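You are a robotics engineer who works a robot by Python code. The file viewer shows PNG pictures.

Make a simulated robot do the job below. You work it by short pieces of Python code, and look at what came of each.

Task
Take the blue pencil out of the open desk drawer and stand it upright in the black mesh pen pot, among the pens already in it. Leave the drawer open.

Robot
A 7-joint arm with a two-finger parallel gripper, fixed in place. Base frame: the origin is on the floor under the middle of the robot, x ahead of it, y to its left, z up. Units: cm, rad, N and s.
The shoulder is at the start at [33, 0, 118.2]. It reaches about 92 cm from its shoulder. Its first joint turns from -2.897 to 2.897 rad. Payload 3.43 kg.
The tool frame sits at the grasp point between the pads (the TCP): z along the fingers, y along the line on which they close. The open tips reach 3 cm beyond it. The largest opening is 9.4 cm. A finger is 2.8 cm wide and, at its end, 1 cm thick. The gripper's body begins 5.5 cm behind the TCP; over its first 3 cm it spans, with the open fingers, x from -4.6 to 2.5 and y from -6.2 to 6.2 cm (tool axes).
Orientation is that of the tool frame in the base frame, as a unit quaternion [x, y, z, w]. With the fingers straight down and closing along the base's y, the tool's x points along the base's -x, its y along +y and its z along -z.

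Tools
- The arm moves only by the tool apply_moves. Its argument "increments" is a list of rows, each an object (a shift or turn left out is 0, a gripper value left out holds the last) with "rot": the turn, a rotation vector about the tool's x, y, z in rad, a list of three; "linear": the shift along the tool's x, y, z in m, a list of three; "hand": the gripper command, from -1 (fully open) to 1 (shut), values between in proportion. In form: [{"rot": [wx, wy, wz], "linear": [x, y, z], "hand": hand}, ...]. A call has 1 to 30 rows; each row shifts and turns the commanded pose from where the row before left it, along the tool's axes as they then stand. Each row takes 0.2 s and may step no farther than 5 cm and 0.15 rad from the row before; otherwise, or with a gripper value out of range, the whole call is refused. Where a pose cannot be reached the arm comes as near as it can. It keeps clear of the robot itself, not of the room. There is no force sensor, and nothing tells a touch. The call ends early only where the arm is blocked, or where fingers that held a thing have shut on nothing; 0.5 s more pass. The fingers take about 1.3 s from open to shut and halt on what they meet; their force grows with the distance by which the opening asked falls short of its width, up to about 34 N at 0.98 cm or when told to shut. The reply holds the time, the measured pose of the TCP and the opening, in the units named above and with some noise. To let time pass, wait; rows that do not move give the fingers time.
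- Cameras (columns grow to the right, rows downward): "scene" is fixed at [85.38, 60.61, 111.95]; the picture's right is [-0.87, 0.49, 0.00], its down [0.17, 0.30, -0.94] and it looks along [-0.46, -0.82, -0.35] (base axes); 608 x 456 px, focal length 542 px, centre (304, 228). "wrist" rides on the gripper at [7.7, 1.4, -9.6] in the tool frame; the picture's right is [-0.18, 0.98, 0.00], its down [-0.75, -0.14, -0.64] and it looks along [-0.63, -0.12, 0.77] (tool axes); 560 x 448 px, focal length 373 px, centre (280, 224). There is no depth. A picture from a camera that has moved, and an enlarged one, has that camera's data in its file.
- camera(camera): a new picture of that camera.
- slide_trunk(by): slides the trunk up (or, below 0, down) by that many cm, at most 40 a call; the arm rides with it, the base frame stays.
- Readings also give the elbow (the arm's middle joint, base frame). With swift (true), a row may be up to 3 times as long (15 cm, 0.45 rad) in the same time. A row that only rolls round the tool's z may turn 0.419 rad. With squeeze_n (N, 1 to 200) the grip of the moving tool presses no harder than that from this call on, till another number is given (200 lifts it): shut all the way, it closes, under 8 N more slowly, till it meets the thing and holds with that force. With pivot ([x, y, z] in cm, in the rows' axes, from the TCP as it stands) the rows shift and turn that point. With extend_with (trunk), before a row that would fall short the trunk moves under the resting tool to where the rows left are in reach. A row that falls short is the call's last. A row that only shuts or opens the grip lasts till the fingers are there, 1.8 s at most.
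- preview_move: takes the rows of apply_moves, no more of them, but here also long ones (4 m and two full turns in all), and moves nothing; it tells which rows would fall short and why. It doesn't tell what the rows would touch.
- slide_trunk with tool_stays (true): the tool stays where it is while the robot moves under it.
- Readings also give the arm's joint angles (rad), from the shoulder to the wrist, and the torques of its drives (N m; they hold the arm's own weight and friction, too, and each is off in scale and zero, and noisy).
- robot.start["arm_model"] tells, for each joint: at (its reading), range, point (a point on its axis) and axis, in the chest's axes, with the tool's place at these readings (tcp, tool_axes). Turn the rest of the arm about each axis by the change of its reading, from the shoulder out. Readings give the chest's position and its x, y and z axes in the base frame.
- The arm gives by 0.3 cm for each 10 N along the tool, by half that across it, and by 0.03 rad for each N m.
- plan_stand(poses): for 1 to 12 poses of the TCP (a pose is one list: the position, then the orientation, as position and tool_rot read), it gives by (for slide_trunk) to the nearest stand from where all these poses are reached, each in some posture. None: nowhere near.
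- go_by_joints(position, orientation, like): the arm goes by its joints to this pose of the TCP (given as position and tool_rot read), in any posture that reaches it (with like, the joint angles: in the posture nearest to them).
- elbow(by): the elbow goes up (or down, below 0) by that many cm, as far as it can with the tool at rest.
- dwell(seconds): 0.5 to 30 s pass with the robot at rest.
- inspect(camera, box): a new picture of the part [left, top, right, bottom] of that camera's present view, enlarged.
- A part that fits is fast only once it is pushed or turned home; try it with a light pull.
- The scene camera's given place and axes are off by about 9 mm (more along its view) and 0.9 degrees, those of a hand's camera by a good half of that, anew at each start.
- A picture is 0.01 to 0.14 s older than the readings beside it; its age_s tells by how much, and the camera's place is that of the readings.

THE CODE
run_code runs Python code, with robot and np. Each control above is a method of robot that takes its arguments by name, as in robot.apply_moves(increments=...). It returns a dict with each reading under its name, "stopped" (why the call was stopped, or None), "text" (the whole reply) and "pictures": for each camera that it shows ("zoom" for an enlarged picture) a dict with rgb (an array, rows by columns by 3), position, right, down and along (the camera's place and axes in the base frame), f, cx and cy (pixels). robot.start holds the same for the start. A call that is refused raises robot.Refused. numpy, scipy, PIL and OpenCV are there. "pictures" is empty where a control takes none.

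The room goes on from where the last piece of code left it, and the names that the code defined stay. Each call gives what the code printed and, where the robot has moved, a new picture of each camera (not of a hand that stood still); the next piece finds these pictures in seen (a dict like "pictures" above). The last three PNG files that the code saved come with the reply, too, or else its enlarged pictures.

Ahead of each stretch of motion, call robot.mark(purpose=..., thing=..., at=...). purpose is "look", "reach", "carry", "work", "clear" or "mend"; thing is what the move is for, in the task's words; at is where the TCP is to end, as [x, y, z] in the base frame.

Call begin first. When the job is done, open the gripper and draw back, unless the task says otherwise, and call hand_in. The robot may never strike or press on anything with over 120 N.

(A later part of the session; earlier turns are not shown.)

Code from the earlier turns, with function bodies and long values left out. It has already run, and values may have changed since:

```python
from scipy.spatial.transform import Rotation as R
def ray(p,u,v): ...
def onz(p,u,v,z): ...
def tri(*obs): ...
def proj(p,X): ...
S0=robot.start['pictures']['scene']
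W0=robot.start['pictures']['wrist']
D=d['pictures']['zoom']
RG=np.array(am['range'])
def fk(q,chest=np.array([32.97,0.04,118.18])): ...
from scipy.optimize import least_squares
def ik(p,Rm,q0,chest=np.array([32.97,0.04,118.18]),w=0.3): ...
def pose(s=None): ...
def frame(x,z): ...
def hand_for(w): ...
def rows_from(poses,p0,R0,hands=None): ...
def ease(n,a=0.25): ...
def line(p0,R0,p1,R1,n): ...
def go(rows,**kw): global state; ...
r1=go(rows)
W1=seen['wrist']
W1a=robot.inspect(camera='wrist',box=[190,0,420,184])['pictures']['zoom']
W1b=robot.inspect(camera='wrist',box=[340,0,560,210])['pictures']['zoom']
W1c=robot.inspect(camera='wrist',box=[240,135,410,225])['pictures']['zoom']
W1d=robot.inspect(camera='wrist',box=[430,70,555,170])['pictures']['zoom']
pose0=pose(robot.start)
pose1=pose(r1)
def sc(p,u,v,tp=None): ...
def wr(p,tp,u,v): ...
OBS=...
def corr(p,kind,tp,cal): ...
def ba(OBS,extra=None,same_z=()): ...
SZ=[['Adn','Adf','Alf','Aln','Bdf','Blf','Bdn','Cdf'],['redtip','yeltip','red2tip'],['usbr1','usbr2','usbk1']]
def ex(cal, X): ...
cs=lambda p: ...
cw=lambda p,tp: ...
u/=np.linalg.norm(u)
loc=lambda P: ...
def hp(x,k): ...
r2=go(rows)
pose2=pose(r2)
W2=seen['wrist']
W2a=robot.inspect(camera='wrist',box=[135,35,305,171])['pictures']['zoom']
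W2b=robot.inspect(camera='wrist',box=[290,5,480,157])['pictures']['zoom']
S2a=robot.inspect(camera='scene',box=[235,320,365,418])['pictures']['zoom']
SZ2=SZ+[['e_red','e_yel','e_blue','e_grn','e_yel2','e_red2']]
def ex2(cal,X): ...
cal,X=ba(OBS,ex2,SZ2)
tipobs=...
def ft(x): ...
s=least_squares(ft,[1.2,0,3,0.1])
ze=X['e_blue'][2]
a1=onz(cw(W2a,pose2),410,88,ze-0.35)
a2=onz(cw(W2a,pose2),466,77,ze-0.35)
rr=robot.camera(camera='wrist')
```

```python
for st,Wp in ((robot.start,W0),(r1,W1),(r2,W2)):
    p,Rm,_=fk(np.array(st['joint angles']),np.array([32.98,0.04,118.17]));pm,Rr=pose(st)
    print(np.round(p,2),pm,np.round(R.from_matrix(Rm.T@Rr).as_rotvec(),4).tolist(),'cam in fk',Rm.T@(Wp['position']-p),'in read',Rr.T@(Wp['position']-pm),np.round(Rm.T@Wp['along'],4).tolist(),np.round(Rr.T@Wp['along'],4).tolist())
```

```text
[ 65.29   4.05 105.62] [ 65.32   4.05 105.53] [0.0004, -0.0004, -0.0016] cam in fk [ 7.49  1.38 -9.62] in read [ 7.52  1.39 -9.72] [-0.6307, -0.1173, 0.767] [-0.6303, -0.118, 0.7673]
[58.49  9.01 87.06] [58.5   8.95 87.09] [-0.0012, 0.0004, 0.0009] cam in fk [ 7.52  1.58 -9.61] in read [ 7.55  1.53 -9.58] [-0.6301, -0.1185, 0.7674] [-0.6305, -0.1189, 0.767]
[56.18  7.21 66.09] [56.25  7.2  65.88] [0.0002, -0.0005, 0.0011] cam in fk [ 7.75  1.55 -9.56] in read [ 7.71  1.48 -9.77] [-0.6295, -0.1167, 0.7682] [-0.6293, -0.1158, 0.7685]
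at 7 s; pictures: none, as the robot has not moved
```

```python
def best(st,chest=None):
    ch=np.array([32.98,0.04,118.17]) if chest is None else chest
    if abs(st['chest position'][2]-118.17)>0.15: ch=np.array([32.98,0.04,st['chest position'][2]])
    p,Rm,_=fk(np.array(st['joint angles']),ch);pm,Rr=pose(st)
    return 0.75*p+0.25*pm, Rm@R.from_rotvec(0.5*R.from_matrix(Rm.T@Rr).as_rotvec()).as_matrix()
BP={id(pose0):best(robot.start),id(pose1):best(r1),id(pose2):best(r2)}
CN=np.array([7.66,1.43,-9.6]);CA=np.array([-0.6301,-0.1175,0.7676]);CA/=np.linalg.norm(CA);CR=np.array([-0.1833,0.9831,0]);CR-=CA*(CR@CA);CR/=np.linalg.norm(CR);CD=np.cross(CA,CR)
def corr(p,kind,tp,cal):
    o={k:p[k] for k in('f','cx','cy')}
    if kind=='s':
        dR=R.from_rotvec(cal[3:6]).as_matrix();o['position']=p['position']+cal[0:3]
        for k in('right','down','along'):o[k]=dR@p[k]
    else:
        tp=BP.get(id(tp),tp);M=tp[1]@R.from_rotvec(cal[9:12]).as_matrix()
        o.update(position=tp[0]+tp[1]@(CN+cal[6:9]),right=M@CR,down=M@CD,along=M@CA)
    return o
for tp in (pose0,pose1,pose2):
    bp=BP[id(tp)];tp[0][:]=bp[0];tp[1][:]=bp[1]
def ex2(cal,X):
    r=ex(cal,X)
    return r
cal,X=ba(OBS,ex2,SZ2)
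s=least_squares(ft,[1.2,0,3,0.1]);print('tip corner x, y centre, z, extra',s.x,s.fun)
ze=X['e_blue'][2]
a1=onz(cw(W2a,pose2),410,88,ze-0.35);a2=onz(cw(W2a,pose2),466,77,ze-0.35);print('width',np.linalg.norm(a1-a2))
for P in ((a1+a2)/2,onz(cw(W2a,pose2),509,446,ze-0.35)): print(P,pose2[1].T@(P-pose2[0]))
```

```text
cost 16.495900078830736 150
cal [0.3299, 0.3388, -0.121, 0.0195, 0.0056, 0.0089, -0.3258, -0.0626, -0.0224, 0.001, -0.0047, 0.0053, 2.4647, -6.4478, 3.9684, 2.1807]
sd [0.2582, 0.3074, 0.1879, 0.003, 0.0025, 0.0047, 0.0719, 0.0327, 0.1223, 0.0009, 0.0013, 0.0036, 0.1094, 0.1287, 0.0634, 0.0389]
folder [81.85 -5.15 75.49] [0.11 0.14 0.23]
paper [84.14 -9.41 76.74] [0.14 0.16 0.23]
Adn [ 64.68 -16.48  59.2 ] [0.1  0.15 0.26]
Adf [ 60.51 -20.71  59.2 ] [0.12 0.2  0.26]
Alf [ 58.11 -18.3   59.2 ] [0.12 0.19 0.26]
Aln [ 62.22 -14.06  59.2 ] [0.1  0.16 0.26]
Bdf [ 66.11 -15.11  59.19] [0.1  0.14 0.26]
Blf [ 63.82 -12.69  59.21] [0.09 0.13 0.25]
Bdn [ 70.3  -10.82  59.2 ] [0.09 0.13 0.26]
Cdf [71.8  -9.45 59.2 ] [0.09 0.12 0.26]
redtip [42.53  1.72 57.95] [0.12 0.13 0.2 ]
yeltip [44.44 -0.35 57.96] [0.13 0.12 0.19]
red2tip [52.36 -8.07 57.94] [0.09 0.15 0.19]
usbr1 [42.43 -3.48 57.97] [0.16 0.17 0.26]
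usbr2 [41.59 -4.32 57.98] [0.16 0.18 0.26]
usbk1 [ 51.23 -12.18  57.96] [0.13 0.2  0.26]
e_red [53.72 12.87 58.02] [0.1  0.06 0.24]
e_yel [55.69 10.92 58.02] [0.08 0.05 0.24]
e_blue [57.65  8.93 58.02] [0.06 0.06 0.24]
e_grn [59.63  6.95 58.02] [0.05 0.07 0.24]
e_yel2 [61.62  4.94 58.02] [0.04 0.08 0.24]
e_red2 [63.57  3.   58.01] [0.05 0.1  0.24]
tip corner x, y centre, z, extra [1.38 0.   2.97 0.09] [ 0.06  0.01 -0.21 -0.2  -0.05  0.11 -0.04  0.09  0.15  0.12  0.09 -0.11]
width 0.7987427847717838
[57.66  8.91 57.67] [ 2.23 -0.18  8.37]
[53.35  4.7  57.67] [-3.79 -0.22  8.37]
at 7 s; pictures: none, as the robot has not moved
```

```python
p0,R0=pose2
P3=p0+R0@np.array([0.1,-0.19,0]);P3[2]=60.95
rows=rows_from(line(p0,R0,P3,R0,6),p0,R0)
robot.mark(purpose='reach',thing='blue pencil',at=[P3[0],P3[1],60.5])
r3=go(rows);pose3=best(r3);print(pose3[0],P3)
W3a=robot.inspect(camera='wrist',box=[195,70,355,198])['pictures']['zoom']
S3a=robot.inspect(camera='scene',box=[235,335,385,447])['pictures']['zoom']
```

```text
t: 8.4
position: [56.23, 7.26, 61.07]
tool_rot: [0.925, 0.381, 0.0, 0.0]
grip_width: 1.81
joint angles: [0.939, 1.002, -2.292, 1.885, -2.398, 1.201, 0.548]
joint torques: [-1.27, 9.73, 6.33, 4.78, 0.35, 0.3, -0.08]
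elbow: [52.77, -22.38, 96.26]
joints allow a turn about the tool's z of: [3.316, -4.014]
trunk travel left (down, up): [-37.7, 23.3]
chest position: [33.0, 0.06, 118.14]
chest axes: [[1.0, 0.0, -0.0002], [0.0, 1.0, 0.0], [0.0002, 0.0, 1.0]]
[56.24  7.25 61.1 ] [56.14  7.41 60.95]
at 8 s; pictures: scene, wrist, 031_zoom.png, 032_zoom.png
```

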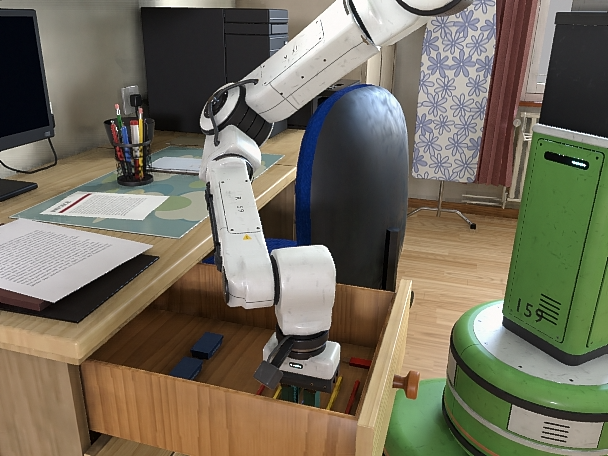

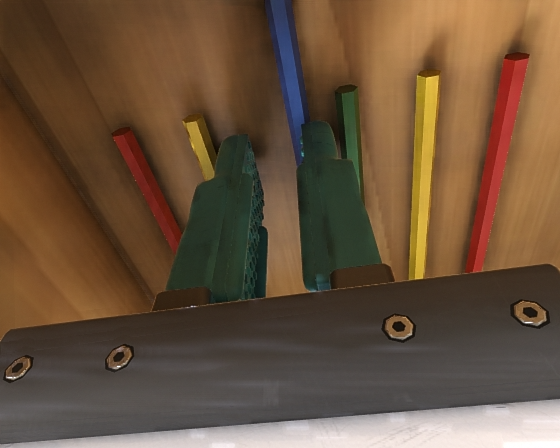

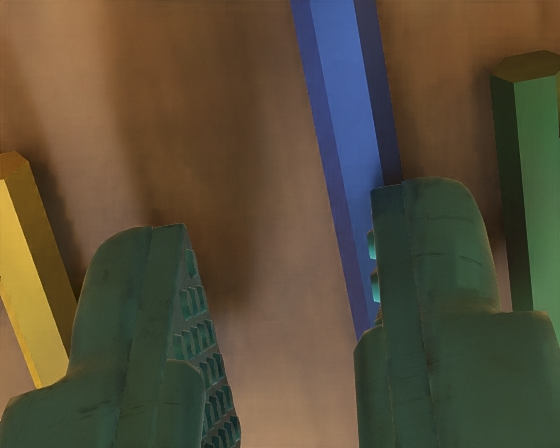

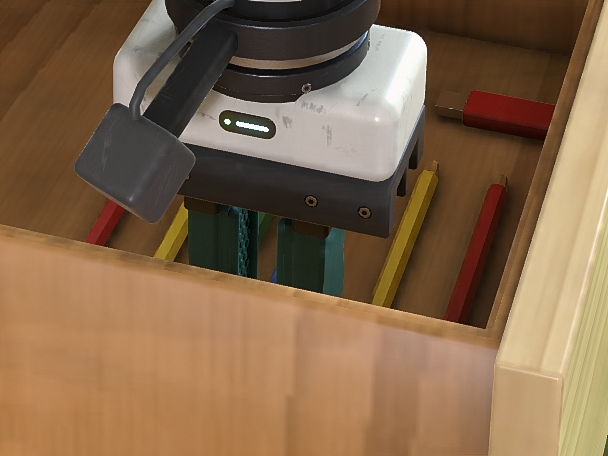

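```python
W3=seen['wrist'];BP[id(pose3)]=pose3
for n in ('e_red','e_yel','e_grn','e_yel2','e_red2'): print(n,proj(cw(W3,pose3),X[n]))
tl=lambda P,tp:tp[1].T@(P-tp[0])
for uv in ((290,0),(375,0),(322,178),(401,178),(355,340)):
    print(uv,tl(onz(cw(W3a,pose3),*uv,57.7),pose3))
W3b=robot.inspect(camera='wrist',box=[190,0,400,168])['pictures']['zoom']
W3c=robot.inspect(camera='wrist',box=[235,190,385,310])['pictures']['zoom']
S3b=robot.inspect(camera='scene',box=[265,375,345,420])['pictures']['zoom']
```

```text
e_red [117.16 135.56]
e_yel [188.12 121.79]
e_grn [343.36  92.82]
e_yel2 [428.02  76.88]
e_red2 [515.18  60.18]
(290, 0) [3.26 0.51 3.4 ]
(375, 0) [3.1  1.32 3.41]
(322, 178) [1.4  0.49 3.4 ]
(401, 178) [1.25 1.31 3.41]
(355, 340) [-0.62  0.51  3.4 ]
at 8 s; pictures: 034_zoom.png, 035_zoom.png, 036_zoom.png
```

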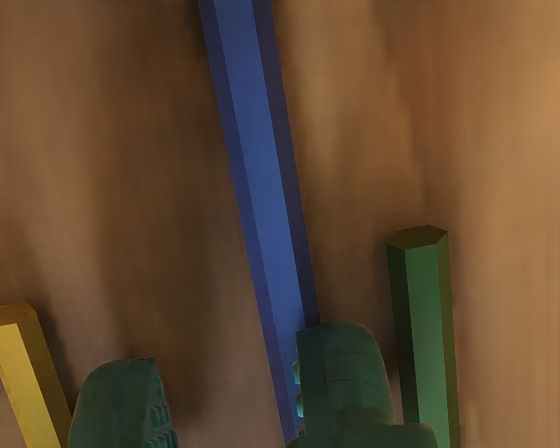

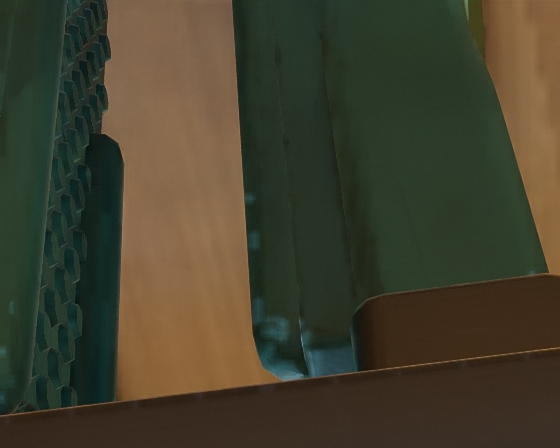

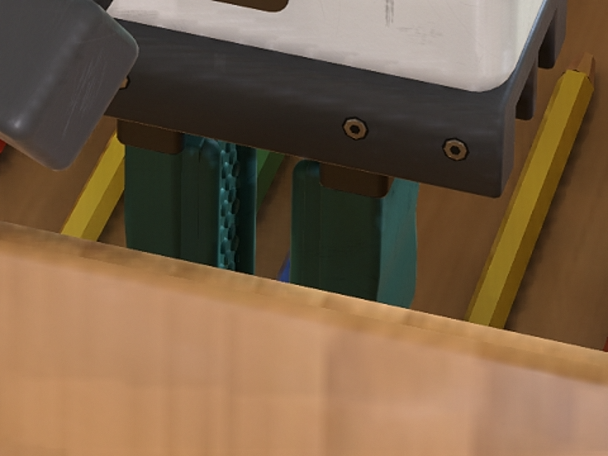

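```python
W3d=robot.inspect(camera='wrist',box=[100,85,225,185])['pictures']['zoom']
W3e=robot.inspect(camera='wrist',box=[400,25,540,137])['pictures']['zoom']
for xt in (-8.5,-9.5,-10.7): print(proj(cs(S0),pose3[0]+pose3[1]@[xt,0.9,3.4]))
for dx,dz in ((2.5,3),(3,3),(3.5,3)):
    T=pose3[0]+pose3[1]@[dx,0.9,-dz]
    print(dx,dz,'finger edge',proj(cs(S0),T+pose3[1]@[-1.4,-2.0,3]),proj(cs(S0),T+pose3[1]@[-1.4,-2.4,-1]),'rail',proj(cs(S0),T+pose3[1]@[2.5,-4.7,-5.5]))
```

```text
[310.68 390.52]
[312.43 386.65]
[314.48 382.11]
2.5 3 finger edge [305.88 415.72] [309.25 392.25] rail [319.06 385.31]
3 3 finger edge [304.84 418.12] [308.21 394.56] rail [317.99 387.76]
3.5 3 finger edge [303.79 420.54] [307.15 396.89] rail [316.91 390.25]
at 8 s; pictures: 037_zoom.png, 038_zoom.png
```

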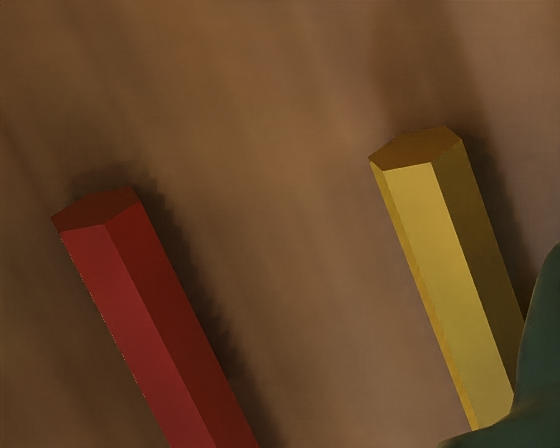

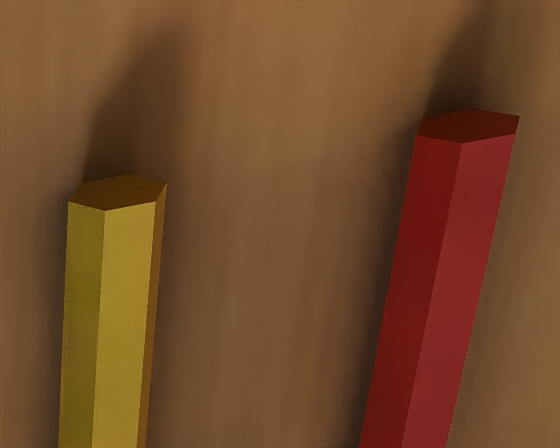

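```python
o3={'e_red':(W3d,82,229),'e_yel':(W3d,406,166),'e_grn':(W3a,538,79),'e_yel2':(W3e,130,206),'e_red2':(W3e,489,138)}
def f3(x):
    tp=(pose3[0]+pose3[1]@x,pose3[1])
    return np.concatenate([(proj(cw(p,tp),X[n])-[a_,b_])/p['f']*373 for n,(p,a_,b_) in o3.items()])
s=least_squares(f3,np.zeros(3));print(s.x,s.fun)
p3=(pose3[0]+pose3[1]@s.x,pose3[1]);print(p3[0],[tl(X[n],p3) for n in o3])
for uv in ((200,0),(270,0),(262,326),(320,326)):
    print(uv,tl(onz(cw(W3b,p3),*uv,57.67),p3))
print(fk(np.array(r3['joint angles']))[0]-fk(np.array(r2['joint angles']))[0], P3-pose2[0])
```

```text
[-0.04 -0.13  0.15] [ 0.31 -0.2  -0.18 -0.07 -0.99  0.1   1.07  0.04 -0.22  0.11]
[56.12  7.31 60.95] [array([ 2.21, -5.64,  2.92]), array([ 2.23, -2.87,  2.92]), array([2.23, 2.73, 2.94]), array([2.23, 5.55, 2.94]), array([2.24, 8.3 , 2.95])]
(200, 0) [5.37 0.53 3.28]
(270, 0) [5.22 1.3  3.28]
(262, 326) [1.4  0.53 3.28]
(320, 326) [1.25 1.32 3.28]
[ 0.06  0.03 -4.98] [-0.06  0.21 -5.09]
at 8 s; pictures: none, as the robot has not moved
```

```python
p0,R0=p3
way=[[0,0,-0.5],[0.2,0.1,-1.5],[1.0,0.4,-2.6],[2.0,0.75,-3.3],[2.5,0.92,-3.5]]
P4=p0+R0@np.array(way[-1])
robot.mark(purpose='mend',thing='blue pencil',at=P4.tolist())
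r4=go(rows_from([(p0+R0@np.array(w_),R0) for w_ in way],p0,R0));pose4=best(r4);print(pose4[0],P4)
W4a=robot.inspect(camera='wrist',box=[170,0,420,200])['pictures']['zoom']
S4a=robot.inspect(camera='scene',box=[255,350,365,432])['pictures']['zoom']
```

```text
t: 9.8
position: [58.69, 8.42, 64.5]
tool_rot: [0.925, 0.381, 0.0, 0.0]
grip_width: 1.81
joint angles: [0.902, 1.031, -2.19, 1.918, -2.325, 1.274, 0.531]
joint torques: [-1.26, 10.76, 7.44, 4.38, 0.39, 0.22, -0.14]
elbow: [54.47, -22.3, 97.08]
joints allow a turn about the tool's z of: [3.316, -4.014]
trunk travel left (down, up): [-37.7, 23.3]
chest position: [33.0, 0.06, 118.15]
chest axes: [[1.0, 0.0, -0.0002], [0.0, 1.0, 0.0], [0.0002, 0.0, 1.0]]
[58.73  8.43 64.61] [58.54  8.43 64.45]
at 10 s; pictures: scene, wrist, 040_zoom.png, 041_zoom.png
```

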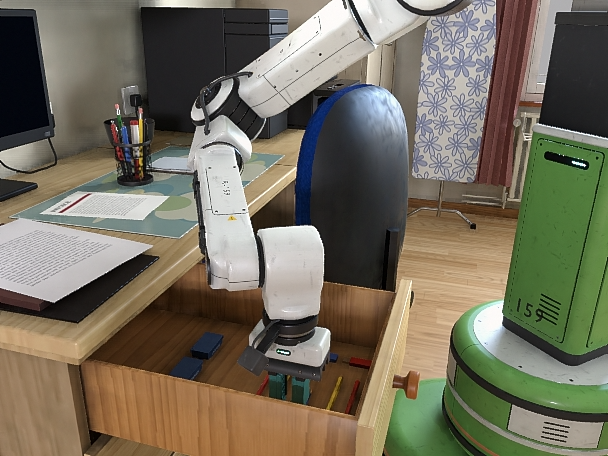

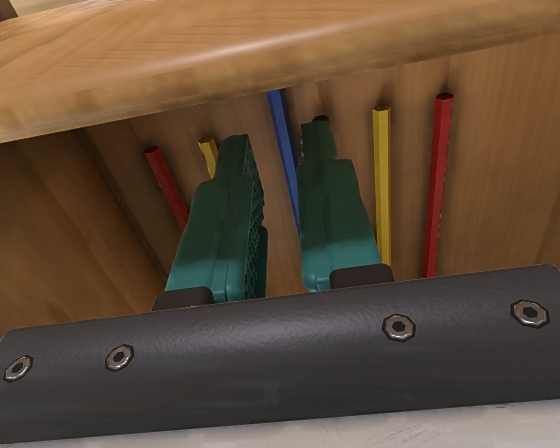

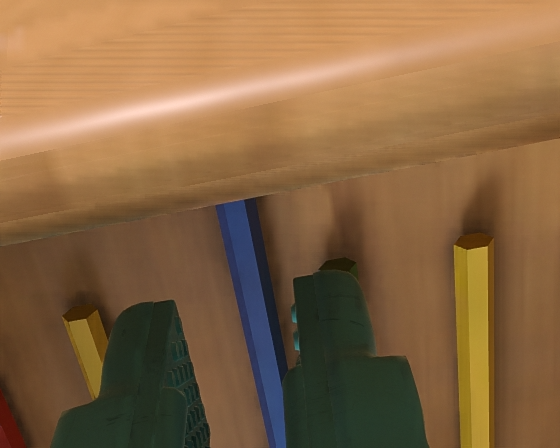

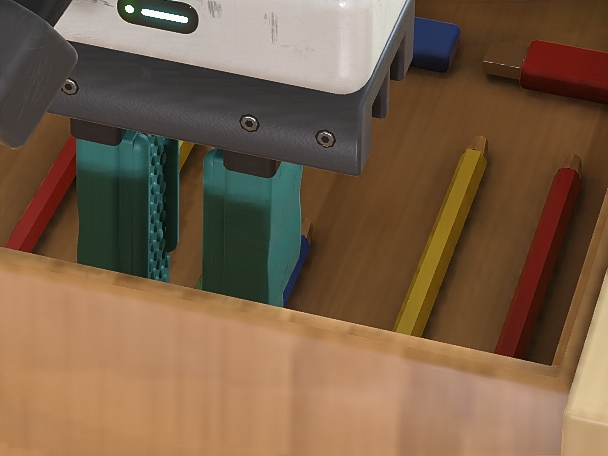

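```python
W4=seen['wrist']
o4={'e_yel':(W4a,77,320),'e_yel2':(W4a,478,248),'e_red':(W4,152,152.5),'e_red2':(W4,446,98.5)}
def f4(x):
    tp=(pose4[0]+pose4[1]@x,pose4[1])
    return np.concatenate([(proj(cw(p,tp),X[n])-[a_,b_])/p['f']*373 for n,(p,a_,b_) in o4.items()])
s=least_squares(f4,np.zeros(3));print(s.x,s.fun)
p4=(pose4[0]+pose4[1]@s.x,pose4[1]);print(p4[0],[tl(X[n],p4) for n in o4])
for uv in ((215,206),(256,198),(266,446)): print(uv,tl(onz(cw(W4a,p4),*uv,57.67),p4))
ty=tl(onz(cs(S4a),483,137,57.8),p4);tb=tl(onz(cs(S4a),310,219,57.8),p4);print(ty,tb,tb-ty)
print('length',np.linalg.norm(X['e_yel']-X['yeltip']))
for z in (68,68.5,69,69.5): print(z,'wall inner top: wrist',tl(onz(cw(W4a,p4),236,202,z),p4),'scene',tl(onz(cs(S4a),0,246,z),p4))
```

```text
[-0.   -0.15 -0.04] [ 0.9  -0.31 -0.25 -0.19 -0.73  0.09  0.07  0.39]
[58.63  8.53 64.65] [array([-0.41, -3.78,  6.62]), array([-0.4 ,  4.64,  6.64]), array([-0.43, -6.55,  6.62]), array([-0.39,  7.4 ,  6.64])]
(215, 206) [ 1.31 -0.43  6.98]
(256, 198) [1.31 0.4  6.98]
(266, 446) [-4.74 -0.46  6.98]
[-16.45  -3.69   6.84] [-11.26   0.12   6.84] [5.2  3.81 0.01]
length 15.923467988717581
68 wall inner top: wrist [ 5.06  0.85 -3.35] scene [ 4.53  3.09 -3.35]
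68.5 wall inner top: wrist [ 5.24  0.89 -3.85] scene [ 5.12  2.84 -3.85]
69 wall inner top: wrist [ 5.42  0.93 -4.35] scene [ 5.7   2.6  -4.35]
69.5 wall inner top: wrist [ 5.6   0.97 -4.85] scene [ 6.29  2.36 -4.85]
at 10 s; pictures: none, as the robot has not moved
```

```python
p0,R0=p4
way=[[0.6,0,0.2],[1.5,0,0.8],[1.95,0,1.8],[2.0,0,2.8],[2.0,0,3.6],[2.0,0,4.05],[2.0,0,4.22]]
P5=p0+R0@np.array(way[-1])
robot.mark(purpose='reach',thing='blue pencil',at=P5.tolist())
r5=go(rows_from([(p0+R0@np.array(w_),R0) for w_ in way],p0,R0));pose5=best(r5);print(pose5[0],P5)
S5a=robot.inspect(camera='scene',box=[215,335,365,447])['pictures']['zoom']
```

```text
t: 11.5
position: [60.11, 9.92, 60.27]
tool_rot: [0.925, 0.381, 0.0, 0.0]
grip_width: 1.81
joint angles: [0.836, 0.96, -2.185, 1.756, -2.342, 1.203, 0.487]
joint torques: [-0.87, 10.9, 5.98, 3.22, 0.15, 0.32, -0.1]
elbow: [54.51, -19.63, 95.28]
joints allow a turn about the tool's z of: [3.142, -4.014]
trunk travel left (down, up): [-37.7, 23.3]
chest position: [32.99, 0.06, 118.16]
chest axes: [[1.0, 0.0, -0.0001], [0.0, 1.0, 0.0], [0.0001, 0.0, 1.0]]
[60.05 10.01 60.38] [60.05  9.93 60.43]
at 12 s; pictures: scene, wrist, 044_zoom.png
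```

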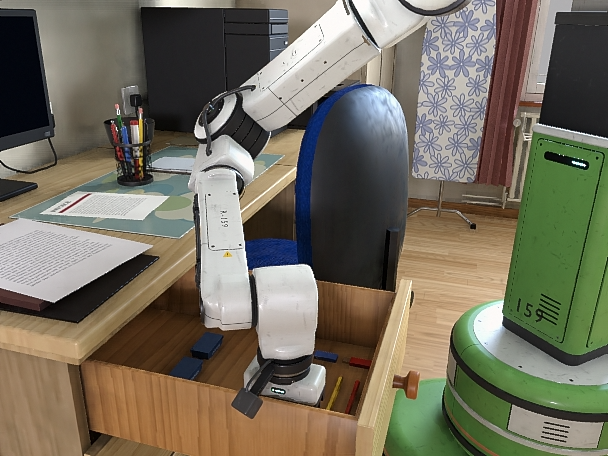

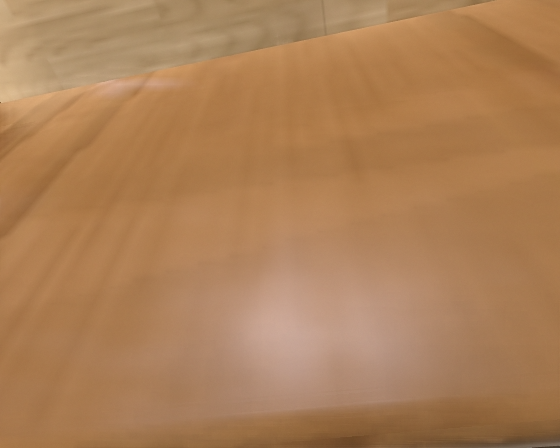

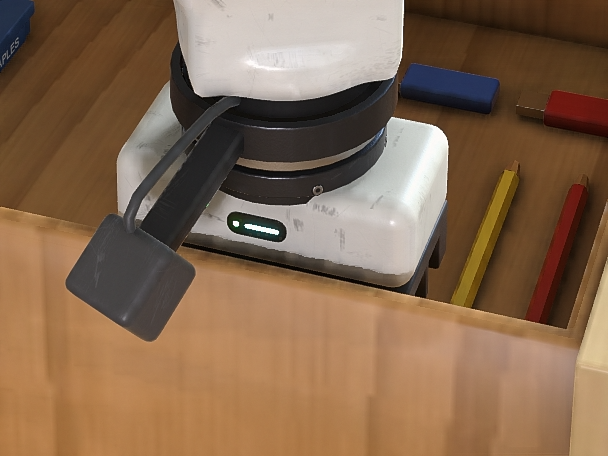

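```python
robot.mark(purpose='reach',thing='blue pencil',at=P5.tolist())
r6=go([{'hand':1}],squeeze_n=15)
```

```text
t: 13.2
position: [60.15, 9.88, 60.27]
tool_rot: [0.924, 0.381, -0.003, 0.002]
grip_width: 0.64
joint angles: [0.833, 0.962, -2.183, 1.754, -2.34, 1.206, 0.487]
joint torques: [-1.99, 9.99, 6.13, 3.36, 0.25, 0.34, -0.15]
elbow: [54.66, -19.41, 94.82]
joints allow a turn about the tool's z of: [3.142, -4.014]
trunk travel left (down, up): [-37.7, 23.3]
chest position: [32.99, 0.05, 118.15]
chest axes: [[1.0, -0.0001, -0.0001], [0.0001, 1.0, 0.0], [0.0001, 0.0, 1.0]]
at 13 s; pictures: scene, wrist
```

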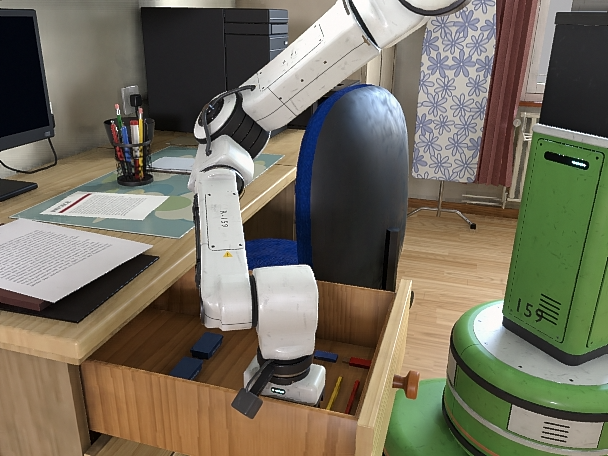

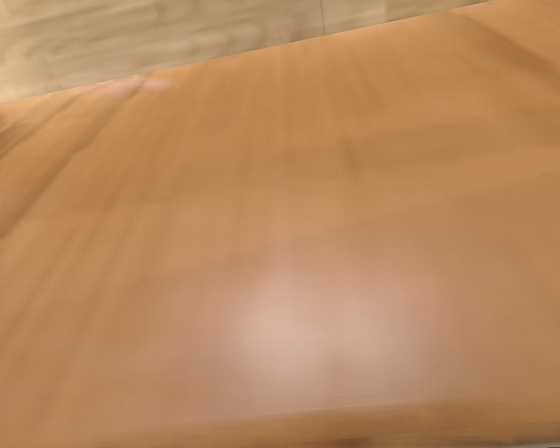

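```python
p0,R0=best(r6)
way=[(0,0.4),(-0.1,1.3),(-0.5,2.8),(-1.0,5),(-1.3,8),(-1.5,11.5),(-1.7,15),(-2,18.5),(-2.3,22),(-2.6,25),(-2.9,27),(-3,28)]
pts=[(p0+u*a_+[0,0,b_],R0) for a_,b_ in way]
robot.mark(purpose='carry',thing='blue pencil',at=pts[-1][0].tolist())
r7=go(rows_from(pts,p0,R0));pose7=best(r7);print(pose7[0])
S7a=robot.inspect(camera='scene',box=[225,195,365,300])['pictures']['zoom']
W7a=robot.inspect(camera='wrist',box=[160,50,460,290])['pictures']['zoom']
```

```text
t: 16.1
position: [57.78, 7.8, 88.17]
tool_rot: [0.924, 0.381, -0.002, 0.002]
grip_width: 0.64
joint angles: [0.881, 1.304, -1.754, 2.372, -1.887, 1.642, 0.723]
joint torques: [-0.81, 11.82, 8.67, 1.54, 0.47, 0.23, -0.11]
elbow: [58.31, -24.98, 107.85]
joints allow a turn about the tool's z of: [2.443, -3.84]
trunk travel left (down, up): [-37.7, 23.3]
chest position: [33.0, 0.06, 118.15]
chest axes: [[1.0, 0.0, -0.0002], [0.0, 1.0, 0.0], [0.0002, 0.0, 1.0]]
[57.76  7.84 88.27]
at 16 s; pictures: scene, wrist, 049_zoom.png, 050_zoom.png
```

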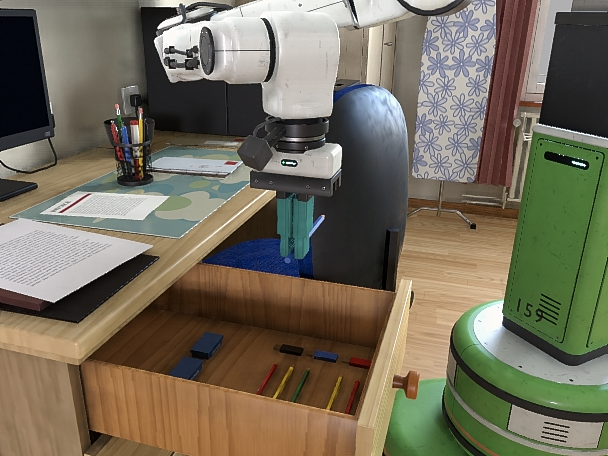

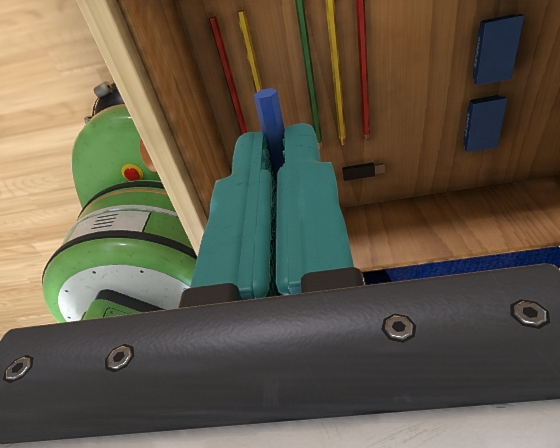

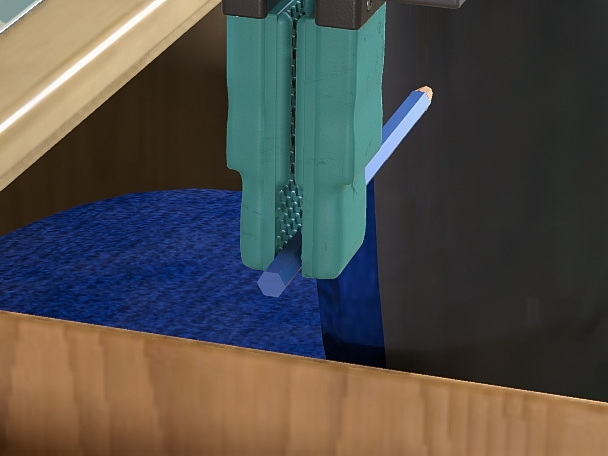

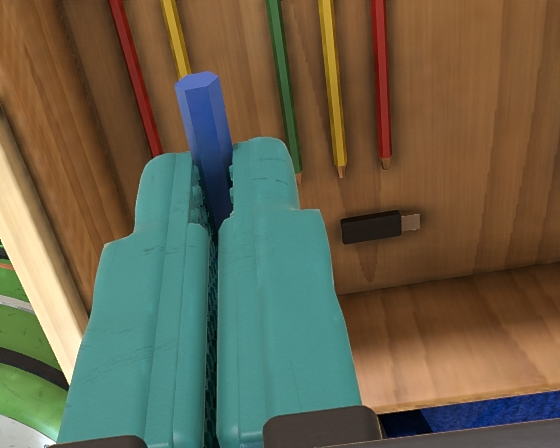

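```python
BP[id(pose7)]=pose7
def on_tool_y0(p,uv,tp):
    o,d_=ray(p,*uv);o=tl(o,tp);d_=tp[1].T@d_;return o-d_*o[1]/d_[1]
Pb,e_=tri((cs(S7a),270,284),(cw(W7a,pose7),198,81));Pb=tl(Pb,pose7);print('back',Pb,e_)
o,d_=ray(cs(S7a),428,90);o=tl(o,pose7);d_=pose7[1].T@d_
print('tip',o+d_*(Pb[0]-15.95-o[0])/d_[0])
POT=np.array([61,-68,75.2])
rng=np.random.default_rng(0)
for az in (-120,-100,-80,-60):
    Rp=frame([0,0,1],[np.cos(np.radians(az)),np.sin(np.radians(az)),0.05])
    T=np.array([61,-68,89])-6.5*Rp[:,2];sols=[]
    for k in range(60):
        q,e_=ik(T,Rp,rng.uniform(RG[:,0],RG[:,1]),w=0.02)
        if e_<0.05 and q[1]>0: sols.append(q)
    sols.sort(key=lambda q:q[2]);print('az',az);last=-9
    for q in sols:
        if q[2]-last>0.35 and q[5]>0: print('  ',q,fk(q)[2][3]);last=q[2]
```

```text
back [2.8  0.   2.69] [0.03, 0.03]
tip [-13.15  -0.2    2.66]
az -120
   [ 0.96  1.42 -2.57  0.57 -2.37  1.55  2.19] [ 55.48 -28.38 109.53]
   [ 1.1   1.35 -2.1   0.67 -2.86  1.67  2.07] [ 52.15 -30.31 108.16]
   [ 1.24  0.94 -1.07  0.95  2.31  1.66  1.6 ] [ 46.18 -28.15  97.7 ]
   [ 1.11  0.78 -0.63  1.01  1.96  1.5   1.47] [ 47.43 -24.39  94.04]
   [ 0.93  0.71 -0.22  1.03  1.7   1.35  1.42] [ 49.77 -21.16  92.56]
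   [0.69 0.72 0.28 1.03 1.4  1.17 1.43] [ 53.33 -17.94  92.68]
   [0.46 0.84 0.82 0.98 0.97 0.98 1.54] [ 58.07 -15.53  95.47]
   [0.4  1.06 1.3  0.85 0.37 0.9  1.8 ] [ 61.78 -15.99 100.82]
   [ 0.46  1.23  1.72  0.69 -0.21  0.97  2.04] [ 62.49 -18.66 105.23]
   [ 0.56  1.34  2.16  0.58 -0.74  1.1   2.18] [ 61.52 -21.49 107.69]
az -100
   [ 1.16  1.59 -2.57  1.18 -2.68  1.56  2.45] [ 49.58 -33.24 115.77]
   [ 1.43  0.53 -0.76  1.49  2.03  1.12  1.27] [ 38.44 -20.48  87.56]
   [0.71 0.43 0.32 1.51 1.75 0.74 1.11] [ 46.33 -13.01  85.94]
   [0.26 0.61 1.06 1.51 1.45 0.42 1.1 ] [54.23 -8.98 88.95]
   [0.17 0.92 1.42 1.39 0.5  0.24 1.73] [61.66 -8.66 96.06]
   [ 0.37  1.37  2.18  1.07 -1.26  0.72  2.8 ] [ 65.26 -15.97 108.7 ]
az -80
   [ 1.9   0.52 -1.12  1.67  2.33  0.75  1.17] [ 29.73 -19.86  86.84]
   [ 1.44  0.3  -0.36  1.66  2.39  0.46  0.79] [ 36.18 -14.03  83.83]
   [1.07 0.28 0.13 1.64 2.51 0.35 0.56] [ 39.16 -12.19  83.54]
   [0.78 0.29 0.51 1.61 2.67 0.26 0.31] [ 41.48 -11.04  83.64]
   [ 0.49  0.37  0.94  1.45 -2.86  0.06 -0.58] [45.22 -9.95 84.44]
   [ 0.2   0.84  1.62  1.29 -1.5   0.33 -2.52] [59.26 -9.07 93.41]
   [ 0.31  1.2   2.09  1.31 -1.92  0.73 -2.63] [ 64.33 -13.39 103.19]
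az -60
   [ 1.65  1.63 -2.49  1.64  2.65  1.28  2.58] [ 32.35 -37.23 117.26]
   [ 2.17  0.88 -1.58  1.67  2.46  0.53  1.54] [ 19.92 -25.66  94.55]
   [ 2.15  0.61 -1.22  1.59  2.86  0.25  0.83] [ 23.74 -20.44  88.44]
   [ 1.29  0.29 -0.06  1.32 -1.48  0.18 -1.64] [ 37.09 -13.56  83.74]
   [ 0.82  0.33  0.6   1.32 -1.67  0.35 -1.64] [ 41.65 -12.34  84.13]
   [ 0.54  0.44  1.05  1.32 -1.81  0.5  -1.7 ] [ 46.16 -11.72  85.38]
at 16 s; pictures: none, as the robot has not moved
```

```python
TIP=np.array([-13.15,-0.1,2.67]);BACK=np.array([2.8,0,2.69])
def horiz(az,pitch=0,roll=0):
    az,pitch=np.radians([az,pitch]);return frame([0,0,1],[np.cos(az)*np.cos(pitch),np.sin(az)*np.cos(pitch),np.sin(pitch)])@R.from_rotvec([0,0,np.radians(roll)]).as_matrix()
p0,R0=pose7
Rf=horiz(-100);Pf=np.array([61.8,-63.5,109.])
rv=R.from_matrix(R0.T@Rf).as_rotvec()
def carry(s):
    sp=s;c1=np.array([66,-15,108.])
    p=(1-sp)**2*p0+2*sp*(1-sp)*c1+sp**2*Pf
    return p,R0@R.from_rotvec(rv*min(1,s*1.1)).as_matrix()
q=np.array(r7['joint angles'])
for s in np.linspace(0.05,1,20):
    tp=carry(s);q,e_=ik(tp[0],tp[1],q);Wc=cw(W1,tp)
    print(round(s,2),tp[0],'z',tp[1][:,2],'q',q,round(e_,2),'el',fk(q)[2][3],'pot',proj(Wc,POT).round(),proj(Wc,POT+[0,0,17]).round())
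pv=robot.preview_move(increments=rows_from([carry(s) for s in ease(28)],p0,R0));print(pv)
```

```text
0.05 [58.55  5.49 90.19] z [ 0.09 -0.06 -0.99] q [ 0.91  1.35 -1.71  2.43 -1.91  1.7   0.83] 0.0 el [ 57.91 -26.31 109.66] pot [775. 319.] [984. 465.]
0.1 [59.28  3.02 92.03] z [ 0.18 -0.12 -0.98] q [ 0.95  1.4  -1.67  2.49 -1.94  1.76  0.94] 0.0 el [ 57.19 -27.49 111.5 ] pot [753. 256.] [972. 365.]
0.15 [59.95  0.41 93.77] z [ 0.25 -0.19 -0.95] q [ 0.99  1.44 -1.64  2.53 -1.97  1.82  1.03] 0.0 el [ 56.22 -28.67 113.27] pot [719. 201.] [939. 274.]
0.2 [60.56 -2.32 95.41] z [ 0.32 -0.27 -0.91] q [ 1.03  1.51 -1.62  2.57 -2.    1.85  1.12] 0.01 el [ 55.14 -29.83 115.75] pot [678. 157.] [890. 195.]
0.25 [61.1  -5.18 96.96] z [ 0.37 -0.35 -0.86] q [ 0.93  2.03 -1.87  2.57 -1.93  1.42  1.44] 0.51 el [ 55.97 -24.95 133.59] pot [631. 123.] [830. 131.]
0.3 [61.58 -8.17 98.42] z [ 0.41 -0.43 -0.8 ] q [ 0.93  2.16 -1.95  2.57 -1.95  1.37  1.56] 0.97 el [ 54.69 -23.06 137.82] pot [583.  99.] [764.  82.]
0.35 [ 62.   -11.29  99.79] z [ 0.44 -0.51 -0.74] q [ 1.    2.16 -1.93  2.57 -2.    1.46  1.62] 1.21 el [ 52.99 -24.5  137.87] pot [534.  86.] [696.  48.]
0.4 [ 62.36 -14.54 101.06] z [ 0.45 -0.59 -0.67] q [ 1.07  2.16 -1.92  2.57 -2.06  1.54  1.68] 1.16 el [ 51.25 -25.81 137.89] pot [488.  82.] [630.  27.]
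0.45 [ 62.66 -17.91 102.23] z [ 0.44 -0.67 -0.59] q [ 1.14  2.16 -1.93  2.57 -2.13  1.61  1.74] 0.79 el [ 49.43 -27.02 137.87] pot [445.  86.] [567.  19.]
0.5 [ 62.89 -21.41 103.32] z [ 0.42 -0.74 -0.52] q [ 1.2   2.16 -1.94  2.57 -2.22  1.67  1.81] 0.07 el [ 47.49 -28.14 137.83] pot [406.  97.] [509.  20.]
0.55 [ 63.06 -25.05 104.31] z [ 0.39 -0.81 -0.44] q [ 1.26  2.16 -1.97  2.53 -2.29  1.71  1.86] 0.0 el [ 45.88 -28.97 137.75] pot [372. 115.] [457.  30.]
0.6 [ 63.17 -28.81 105.2 ] z [ 0.34 -0.87 -0.36] q [ 1.31  2.16 -2.    2.47 -2.35  1.75  1.91] 0.0 el [ 44.52 -29.65 137.58] pot [344. 137.] [412.  48.]
0.65 [ 63.22 -32.69 106.01] z [ 0.28 -0.92 -0.29] q [ 1.35  2.15 -2.03  2.4  -2.41  1.77  1.96] 0.0 el [ 43.33 -30.35 137.16] pot [321. 164.] [373.  71.]
0.7 [ 63.2  -36.71 106.71] z [ 0.21 -0.95 -0.22] q [ 1.38  2.13 -2.06  2.31 -2.47  1.79  2.  ] 0.0 el [ 42.34 -31.08 136.49] pot [305. 195.] [343.  99.]
0.75 [ 63.12 -40.85 107.33] z [ 0.13 -0.98 -0.15] q [ 1.41  2.11 -2.09  2.21 -2.52  1.8   2.05] 0.0 el [ 41.56 -31.83 135.55] pot [297. 230.] [319. 132.]
0.8 [ 62.98 -45.13 107.85] z [ 0.04 -0.99 -0.09] q [ 1.42  2.07 -2.1   2.08 -2.56  1.81  2.09] 0.0 el [ 41.02 -32.6  134.34] pot [296. 269.] [305. 169.]
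0.85 [ 62.78 -49.53 108.28] z [-0.06 -1.   -0.05] q [ 1.43  2.03 -2.12  1.94 -2.6   1.8   2.12] 0.0 el [ 40.76 -33.36 132.84] pot [304. 310.] [299. 210.]
0.9 [ 62.52 -54.06 108.61] z [-0.16 -0.99 -0.01] q [ 1.44  1.98 -2.12  1.77 -2.63  1.79  2.15] 0.0 el [ 40.84 -34.08 131.02] pot [323. 355.] [304. 255.]
0.95 [ 62.19 -58.71 108.85] z [-0.17 -0.98 -0.  ] q [ 1.45  1.95 -2.13  1.64 -2.67  1.69  2.12] 0.0 el [ 40.3  -34.52 130.12] pot [335. 397.] [314. 299.]
1.0 [ 61.8 -63.5 109. ] z [-0.17 -0.98 -0.  ] q [ 1.46  1.92 -2.14  1.49 -2.7   1.56  2.07] 0.0 el [ 39.94 -34.95 129.04] pot [345. 445.] [326. 354.]
{'stopped': None, 'text': "would fall short: row 8, 9, 10, 11 (row 8: the arm would meet the robot's body; short by 0.4 cm and 0.017 rad; another posture of the arm reaches the last pose; with extend_with the robot looks for a place from which the rows are in reach)", 'would fall short': "row 8, 9, 10, 11 (row 8: the arm would meet the robot's body; short by 0.4 cm and 0.017 rad; another posture of the arm reaches the last pose; with extend_with the robot looks for a place from which the rows are in reach)", 'pictures': {}}
at 16 s; pictures: scene, wrist
```

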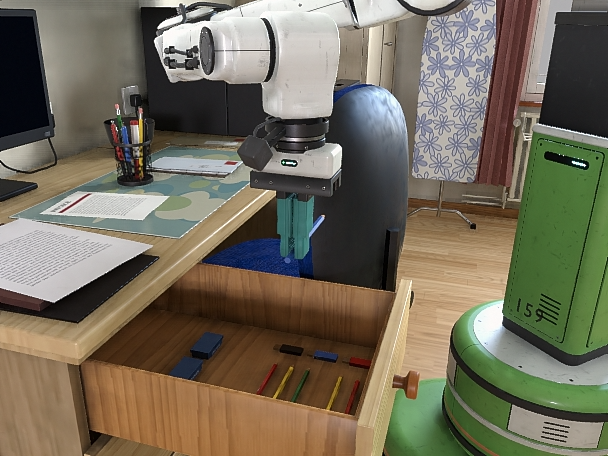

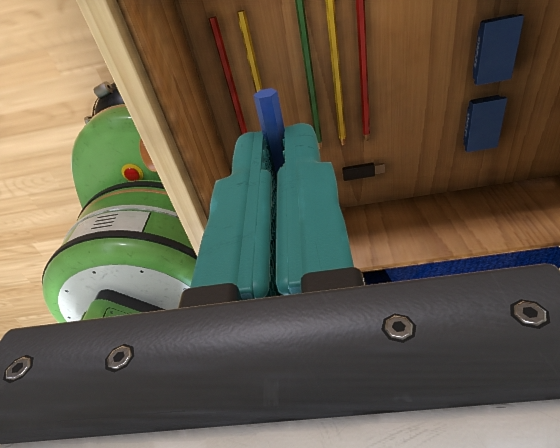

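```python
w0=p0-20.5*R0[:,2];w1=Pf-20.5*Rf[:,2]
def carry(s):
    c1=np.array([63,-24,114.])
    w=(1-s)**2*w0+2*s*(1-s)*c1+s**2*w1
    Rm=R0@R.from_rotvec(rv*s).as_matrix()
    return w+20.5*Rm[:,2],Rm
q=np.array(r7['joint angles'])
for s in np.linspace(0.05,1,20):
    tp=carry(s);q,e_=ik(tp[0],tp[1],q);Wc=cw(W1,tp)
    print(round(s,2),tp[0],'tip',tp[0]+tp[1]@TIP,'q',q,round(e_,2),'el',fk(q)[2][3].round(),'pot',proj(Wc,POT).round(),proj(Wc,POT+[0,0,17]).round())
pv=robot.preview_move(increments=rows_from([carry(s) for s in ease(26)]+[(Pf-[0,0,5*k],Rf) for k in (1,2,3,4)],p0,R0));print(pv['text'])
print('monitor foot',onz(cs(S0),36,186,75.2))
```

```text
0.05 [60.    3.67 88.87] tip [50.02 -4.76 85.8 ] q [ 0.99  1.36 -1.75  2.39 -1.94  1.64  0.72] 0.0 el [ 56. -28. 110.] pot [767. 336.] [975. 493.]
0.1 [62.11 -0.59 89.61] tip [51.68 -8.22 86.02] q [ 1.1   1.41 -1.74  2.39 -1.99  1.64  0.71] 0.0 el [ 53. -31. 112.] pot [740. 289.] [962. 420.]
0.15 [64.06 -4.9  90.49] tip [ 53.29 -11.72  86.3 ] q [ 1.2   1.46 -1.73  2.39 -2.05  1.62  0.7 ] 0.0 el [ 50. -33. 113.] pot [706. 248.] [933. 351.]
0.2 [65.82 -9.26 91.5 ] tip [ 54.84 -15.27  86.66] q [ 1.29  1.5  -1.71  2.37 -2.11  1.61  0.69] 0.0 el [ 47. -34. 115.] pot [666. 215.] [892. 290.]
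0.25 [ 67.37 -13.63  92.63] tip [ 56.32 -18.84  87.08] q [ 1.37  1.53 -1.7   2.35 -2.17  1.58  0.69] 0.0 el [ 44. -36. 116.] pot [623. 191.] [843. 239.]
0.3 [ 68.68 -17.99  93.86] tip [ 57.7  -22.44  87.57] q [ 1.45  1.55 -1.68  2.32 -2.24  1.56  0.7 ] 0.0 el [ 41. -36. 117.] pot [580. 175.] [788. 198.]
0.35 [ 69.75 -22.3   95.17] tip [ 58.97 -26.05  88.12] q [ 1.51  1.57 -1.67  2.29 -2.31  1.54  0.72] 0.0 el [ 39. -37. 118.] pot [537. 166.] [730. 168.]
0.4 [ 70.56 -26.55  96.55] tip [ 60.1  -29.64  88.72] q [ 1.56  1.58 -1.65  2.25 -2.38  1.52  0.75] 0.0 el [ 37. -37. 118.] pot [496. 164.] [673. 148.]
0.45 [ 71.09 -30.7   97.97] tip [ 61.1  -33.21  89.37] q [ 1.6   1.59 -1.64  2.21 -2.46  1.51  0.78] 0.0 el [ 35. -37. 119.] pot [458. 169.] [618. 137.]
0.5 [ 71.36 -34.73  99.4 ] tip [ 61.94 -36.74  90.06] q [ 1.64  1.58 -1.63  2.17 -2.54  1.5   0.82] 0.0 el [ 34. -37. 119.] pot [424. 180.] [567. 134.]
0.55 [ 71.36 -38.61 100.83] tip [ 62.62 -40.21  90.78] q [ 1.67  1.58 -1.61  2.12 -2.61  1.49  0.87] 0.0 el [ 33. -37. 118.] pot [394. 195.] [520. 138.]
0.6 [ 71.1  -42.31 102.21] tip [ 63.13 -43.6   91.5 ] q [ 1.69  1.57 -1.6   2.07 -2.69  1.49  0.92] 0.0 el [ 32. -37. 118.] pot [368. 214.] [477. 149.]
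0.65 [ 70.59 -45.81 103.54] tip [ 63.47 -46.9   92.22] q [ 1.7   1.56 -1.59  2.02 -2.78  1.5   0.98] 0.0 el [ 32. -37. 118.] pot [348. 236.] [440. 164.]
0.7 [ 69.85 -49.1  104.78] tip [ 63.64 -50.09  92.92] q [ 1.71  1.54 -1.58  1.97 -2.86  1.51  1.05] 0.0 el [ 31. -37. 117.] pot [332. 262.] [408. 184.]
0.75 [ 68.89 -52.15 105.9 ] tip [ 63.64 -53.15  93.59] q [ 1.69  1.65 -1.66  1.9  -2.86  1.5   1.24] 0.0 el [ 32. -37. 121.] pot [321. 289.] [382. 207.]
0.8 [ 67.74 -54.95 106.88] tip [ 63.48 -56.08  94.21] q [ 1.66  1.73 -1.75  1.83 -2.86  1.51  1.42] 0.0 el [ 33. -37. 123.] pot [315. 319.] [361. 233.]
0.85 [ 66.43 -57.49 107.71] tip [ 63.17 -58.85  94.76] q [ 1.63  1.77 -1.82  1.76 -2.86  1.52  1.58] 0.0 el [ 34. -37. 125.] pot [315. 350.] [345. 261.]
0.9 [ 64.98 -59.76 108.34] tip [ 62.71 -61.46  95.23] q [ 1.6   1.8  -1.87  1.68 -2.86  1.55  1.71] 0.0 el [ 35. -36. 126.] pot [319. 381.] [333. 291.]
0.95 [ 63.42 -61.77 108.78] tip [ 62.13 -63.89  95.59] q [ 1.58  1.81 -1.91  1.61 -2.86  1.59  1.82] 0.0 el [ 36. -36. 126.] pot [329. 413.] [327. 322.]
1.0 [ 61.8 -63.5 109. ] tip [ 61.43 -66.15  95.85] q [ 1.56  1.8  -1.94  1.53 -2.86  1.62  1.92] 0.0 el [ 37. -36. 125.] pot [345. 445.] [326. 354.]
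every row is in reach
monitor foot [ 82.28 -72.6   75.2 ]
at 16 s; pictures: scene, wrist
```

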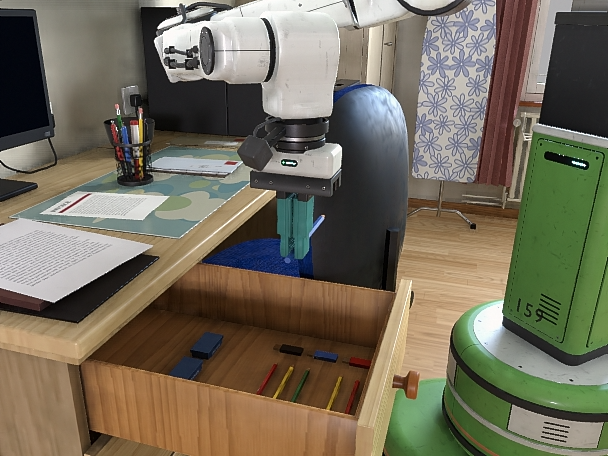

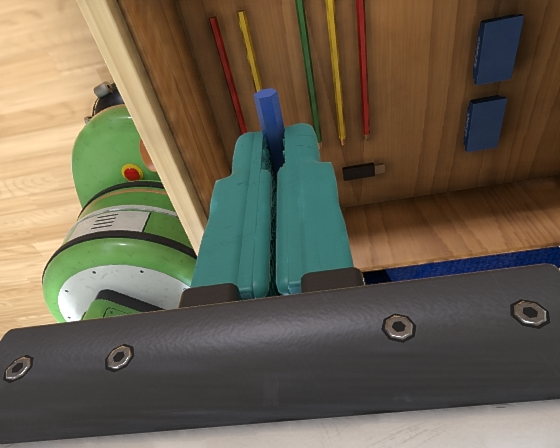

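```python
pc0,Rc0=p0.copy(),R0.copy();rvc=rv.copy()
SA=0.52
pts=[carry(SA*s) for s in ease(14)]
robot.mark(purpose='carry',thing='blue pencil',at=pts[-1][0].tolist())
r8=go(rows_from(pts,p0,R0));pose8=best(r8);BP[id(pose8)]=pose8;print(pose8[0],pts[-1][0])
```

```text
t: 19.3
position: [71.49, -36.56, 99.91]
tool_rot: [0.874, -0.122, 0.303, 0.361]
grip_width: 0.64
joint angles: [1.658, 1.569, -1.613, 2.149, -2.576, 1.492, 0.827]
joint torques: [-1.11, 14.12, 10.43, -0.42, -0.59, 0.22, -0.14]
elbow: [33.33, -37.35, 117.94]
joints allow a turn about the tool's z of: [2.793, -1.745]
trunk travel left (down, up): [-37.7, 23.3]
chest position: [33.0, 0.05, 118.18]
chest axes: [[1.0, 0.0, -0.0002], [0.0, 1.0, 0.0001], [0.0002, -0.0001, 1.0]]
[ 71.46 -36.4   99.95] [ 71.39 -36.3   99.97]
at 19 s; pictures: scene, wrist
```

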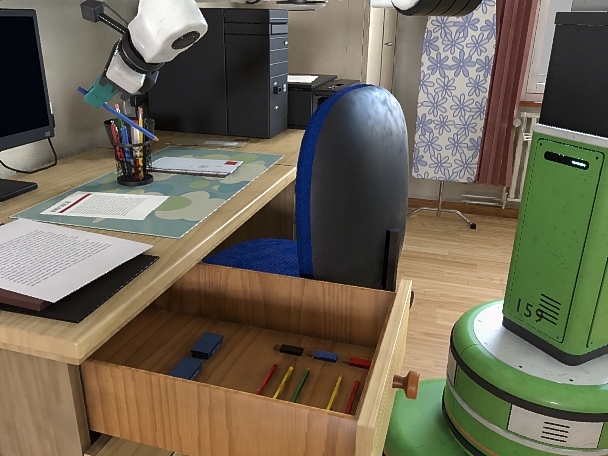

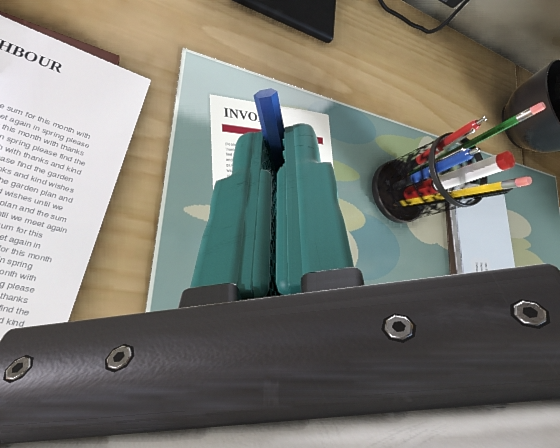

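```python
W8=seen['wrist'];S8=seen['scene']
W8a=robot.inspect(camera='wrist',box=[360,115,500,227])['pictures']['zoom']
W8b=robot.inspect(camera='wrist',box=[420,93,560,205])['pictures']['zoom']
S8a=robot.inspect(camera='scene',box=[65,70,175,152])['pictures']['zoom']
```

```text
at 19 s; pictures: 058_zoom.png, 059_zoom.png, 060_zoom.png
```

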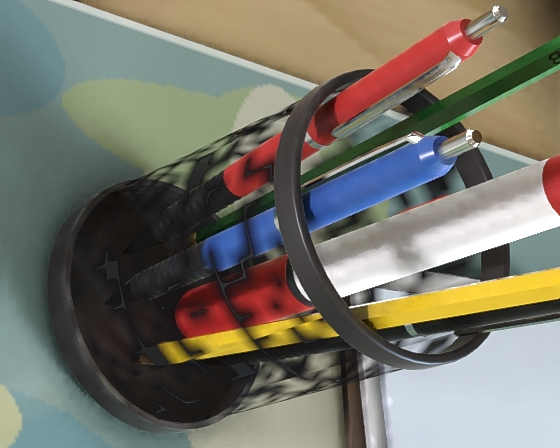

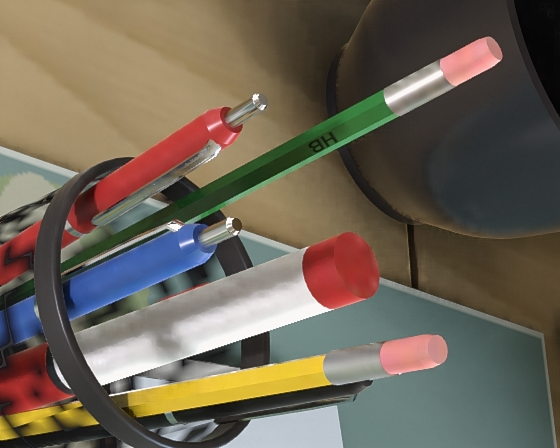

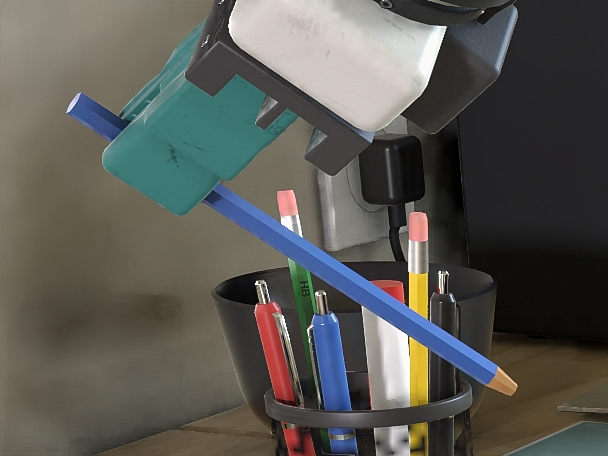

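```python
Zq=_['pictures']['zoom'] if isinstance(_,dict) else None
print(Zq['f'],Zq['cx'],Zq['cy'])
OBS3={k:v for k,v in OBS.items()}
OBS3.update({
't_red':[sc(S8a,261,282),wr(W8b,pose8,261,101)],
't_grn':[sc(S8a,285,192),wr(W8b,pose8,494,49)],
't_blu':[sc(S8a,320,292),wr(W8b,pose8,234,226)],
't_mrk':[sc(S8a,385,285),wr(W8b,pose8,359,263)],
't_yel':[sc(S8a,418,214),wr(W8b,pose8,438,349)],
'b_yel':[sc(Zq,332,413),wr(W8a,pose8,133,358)],
'mat1':[sc(Zq,478,232),wr(W8b,pose8,545,334)],
'mat0':[sc(S0,10,217),wr(W8,pose8,183,48)],
})
def ex3(cal,X):
    r=ex(cal,X)
    for p,tp,P,uv in ((S7a,pose7,BACK,(270,284)),(S8a,pose8,BACK,(74,104)),(S7a,pose7,TIP,(428,90)),(S8a,pose8,TIP,(515,390))):
        r+=list((proj(corr(p,'s',None,cal),tp[0]+tp[1]@P)-uv)/p['f']/0.002)
    for p,tp,sg,w,a_,b_ in tipobs:
        r+=list((proj(corr(p,'w',tp,cal),tp[0]+tp[1]@[1.38,sg*(w/2+0.09),2.98])-[a_,b_])/p['f']*373/3)
    return r
cal,X=ba(OBS3,ex3,SZ2+[['mat0','mat1']])
print(np.array(ex3(cal,X))[4:12])
```

```text
Traceback (most recent call last):
  File "code32", line 3, in <module>
    print(Zq['f'],Zq['cx'],Zq['cy'])
          ~~^^^^^
TypeError: 'NoneType' object is not subscriptable
at 19 s; pictures: none, as the robot has not moved
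```

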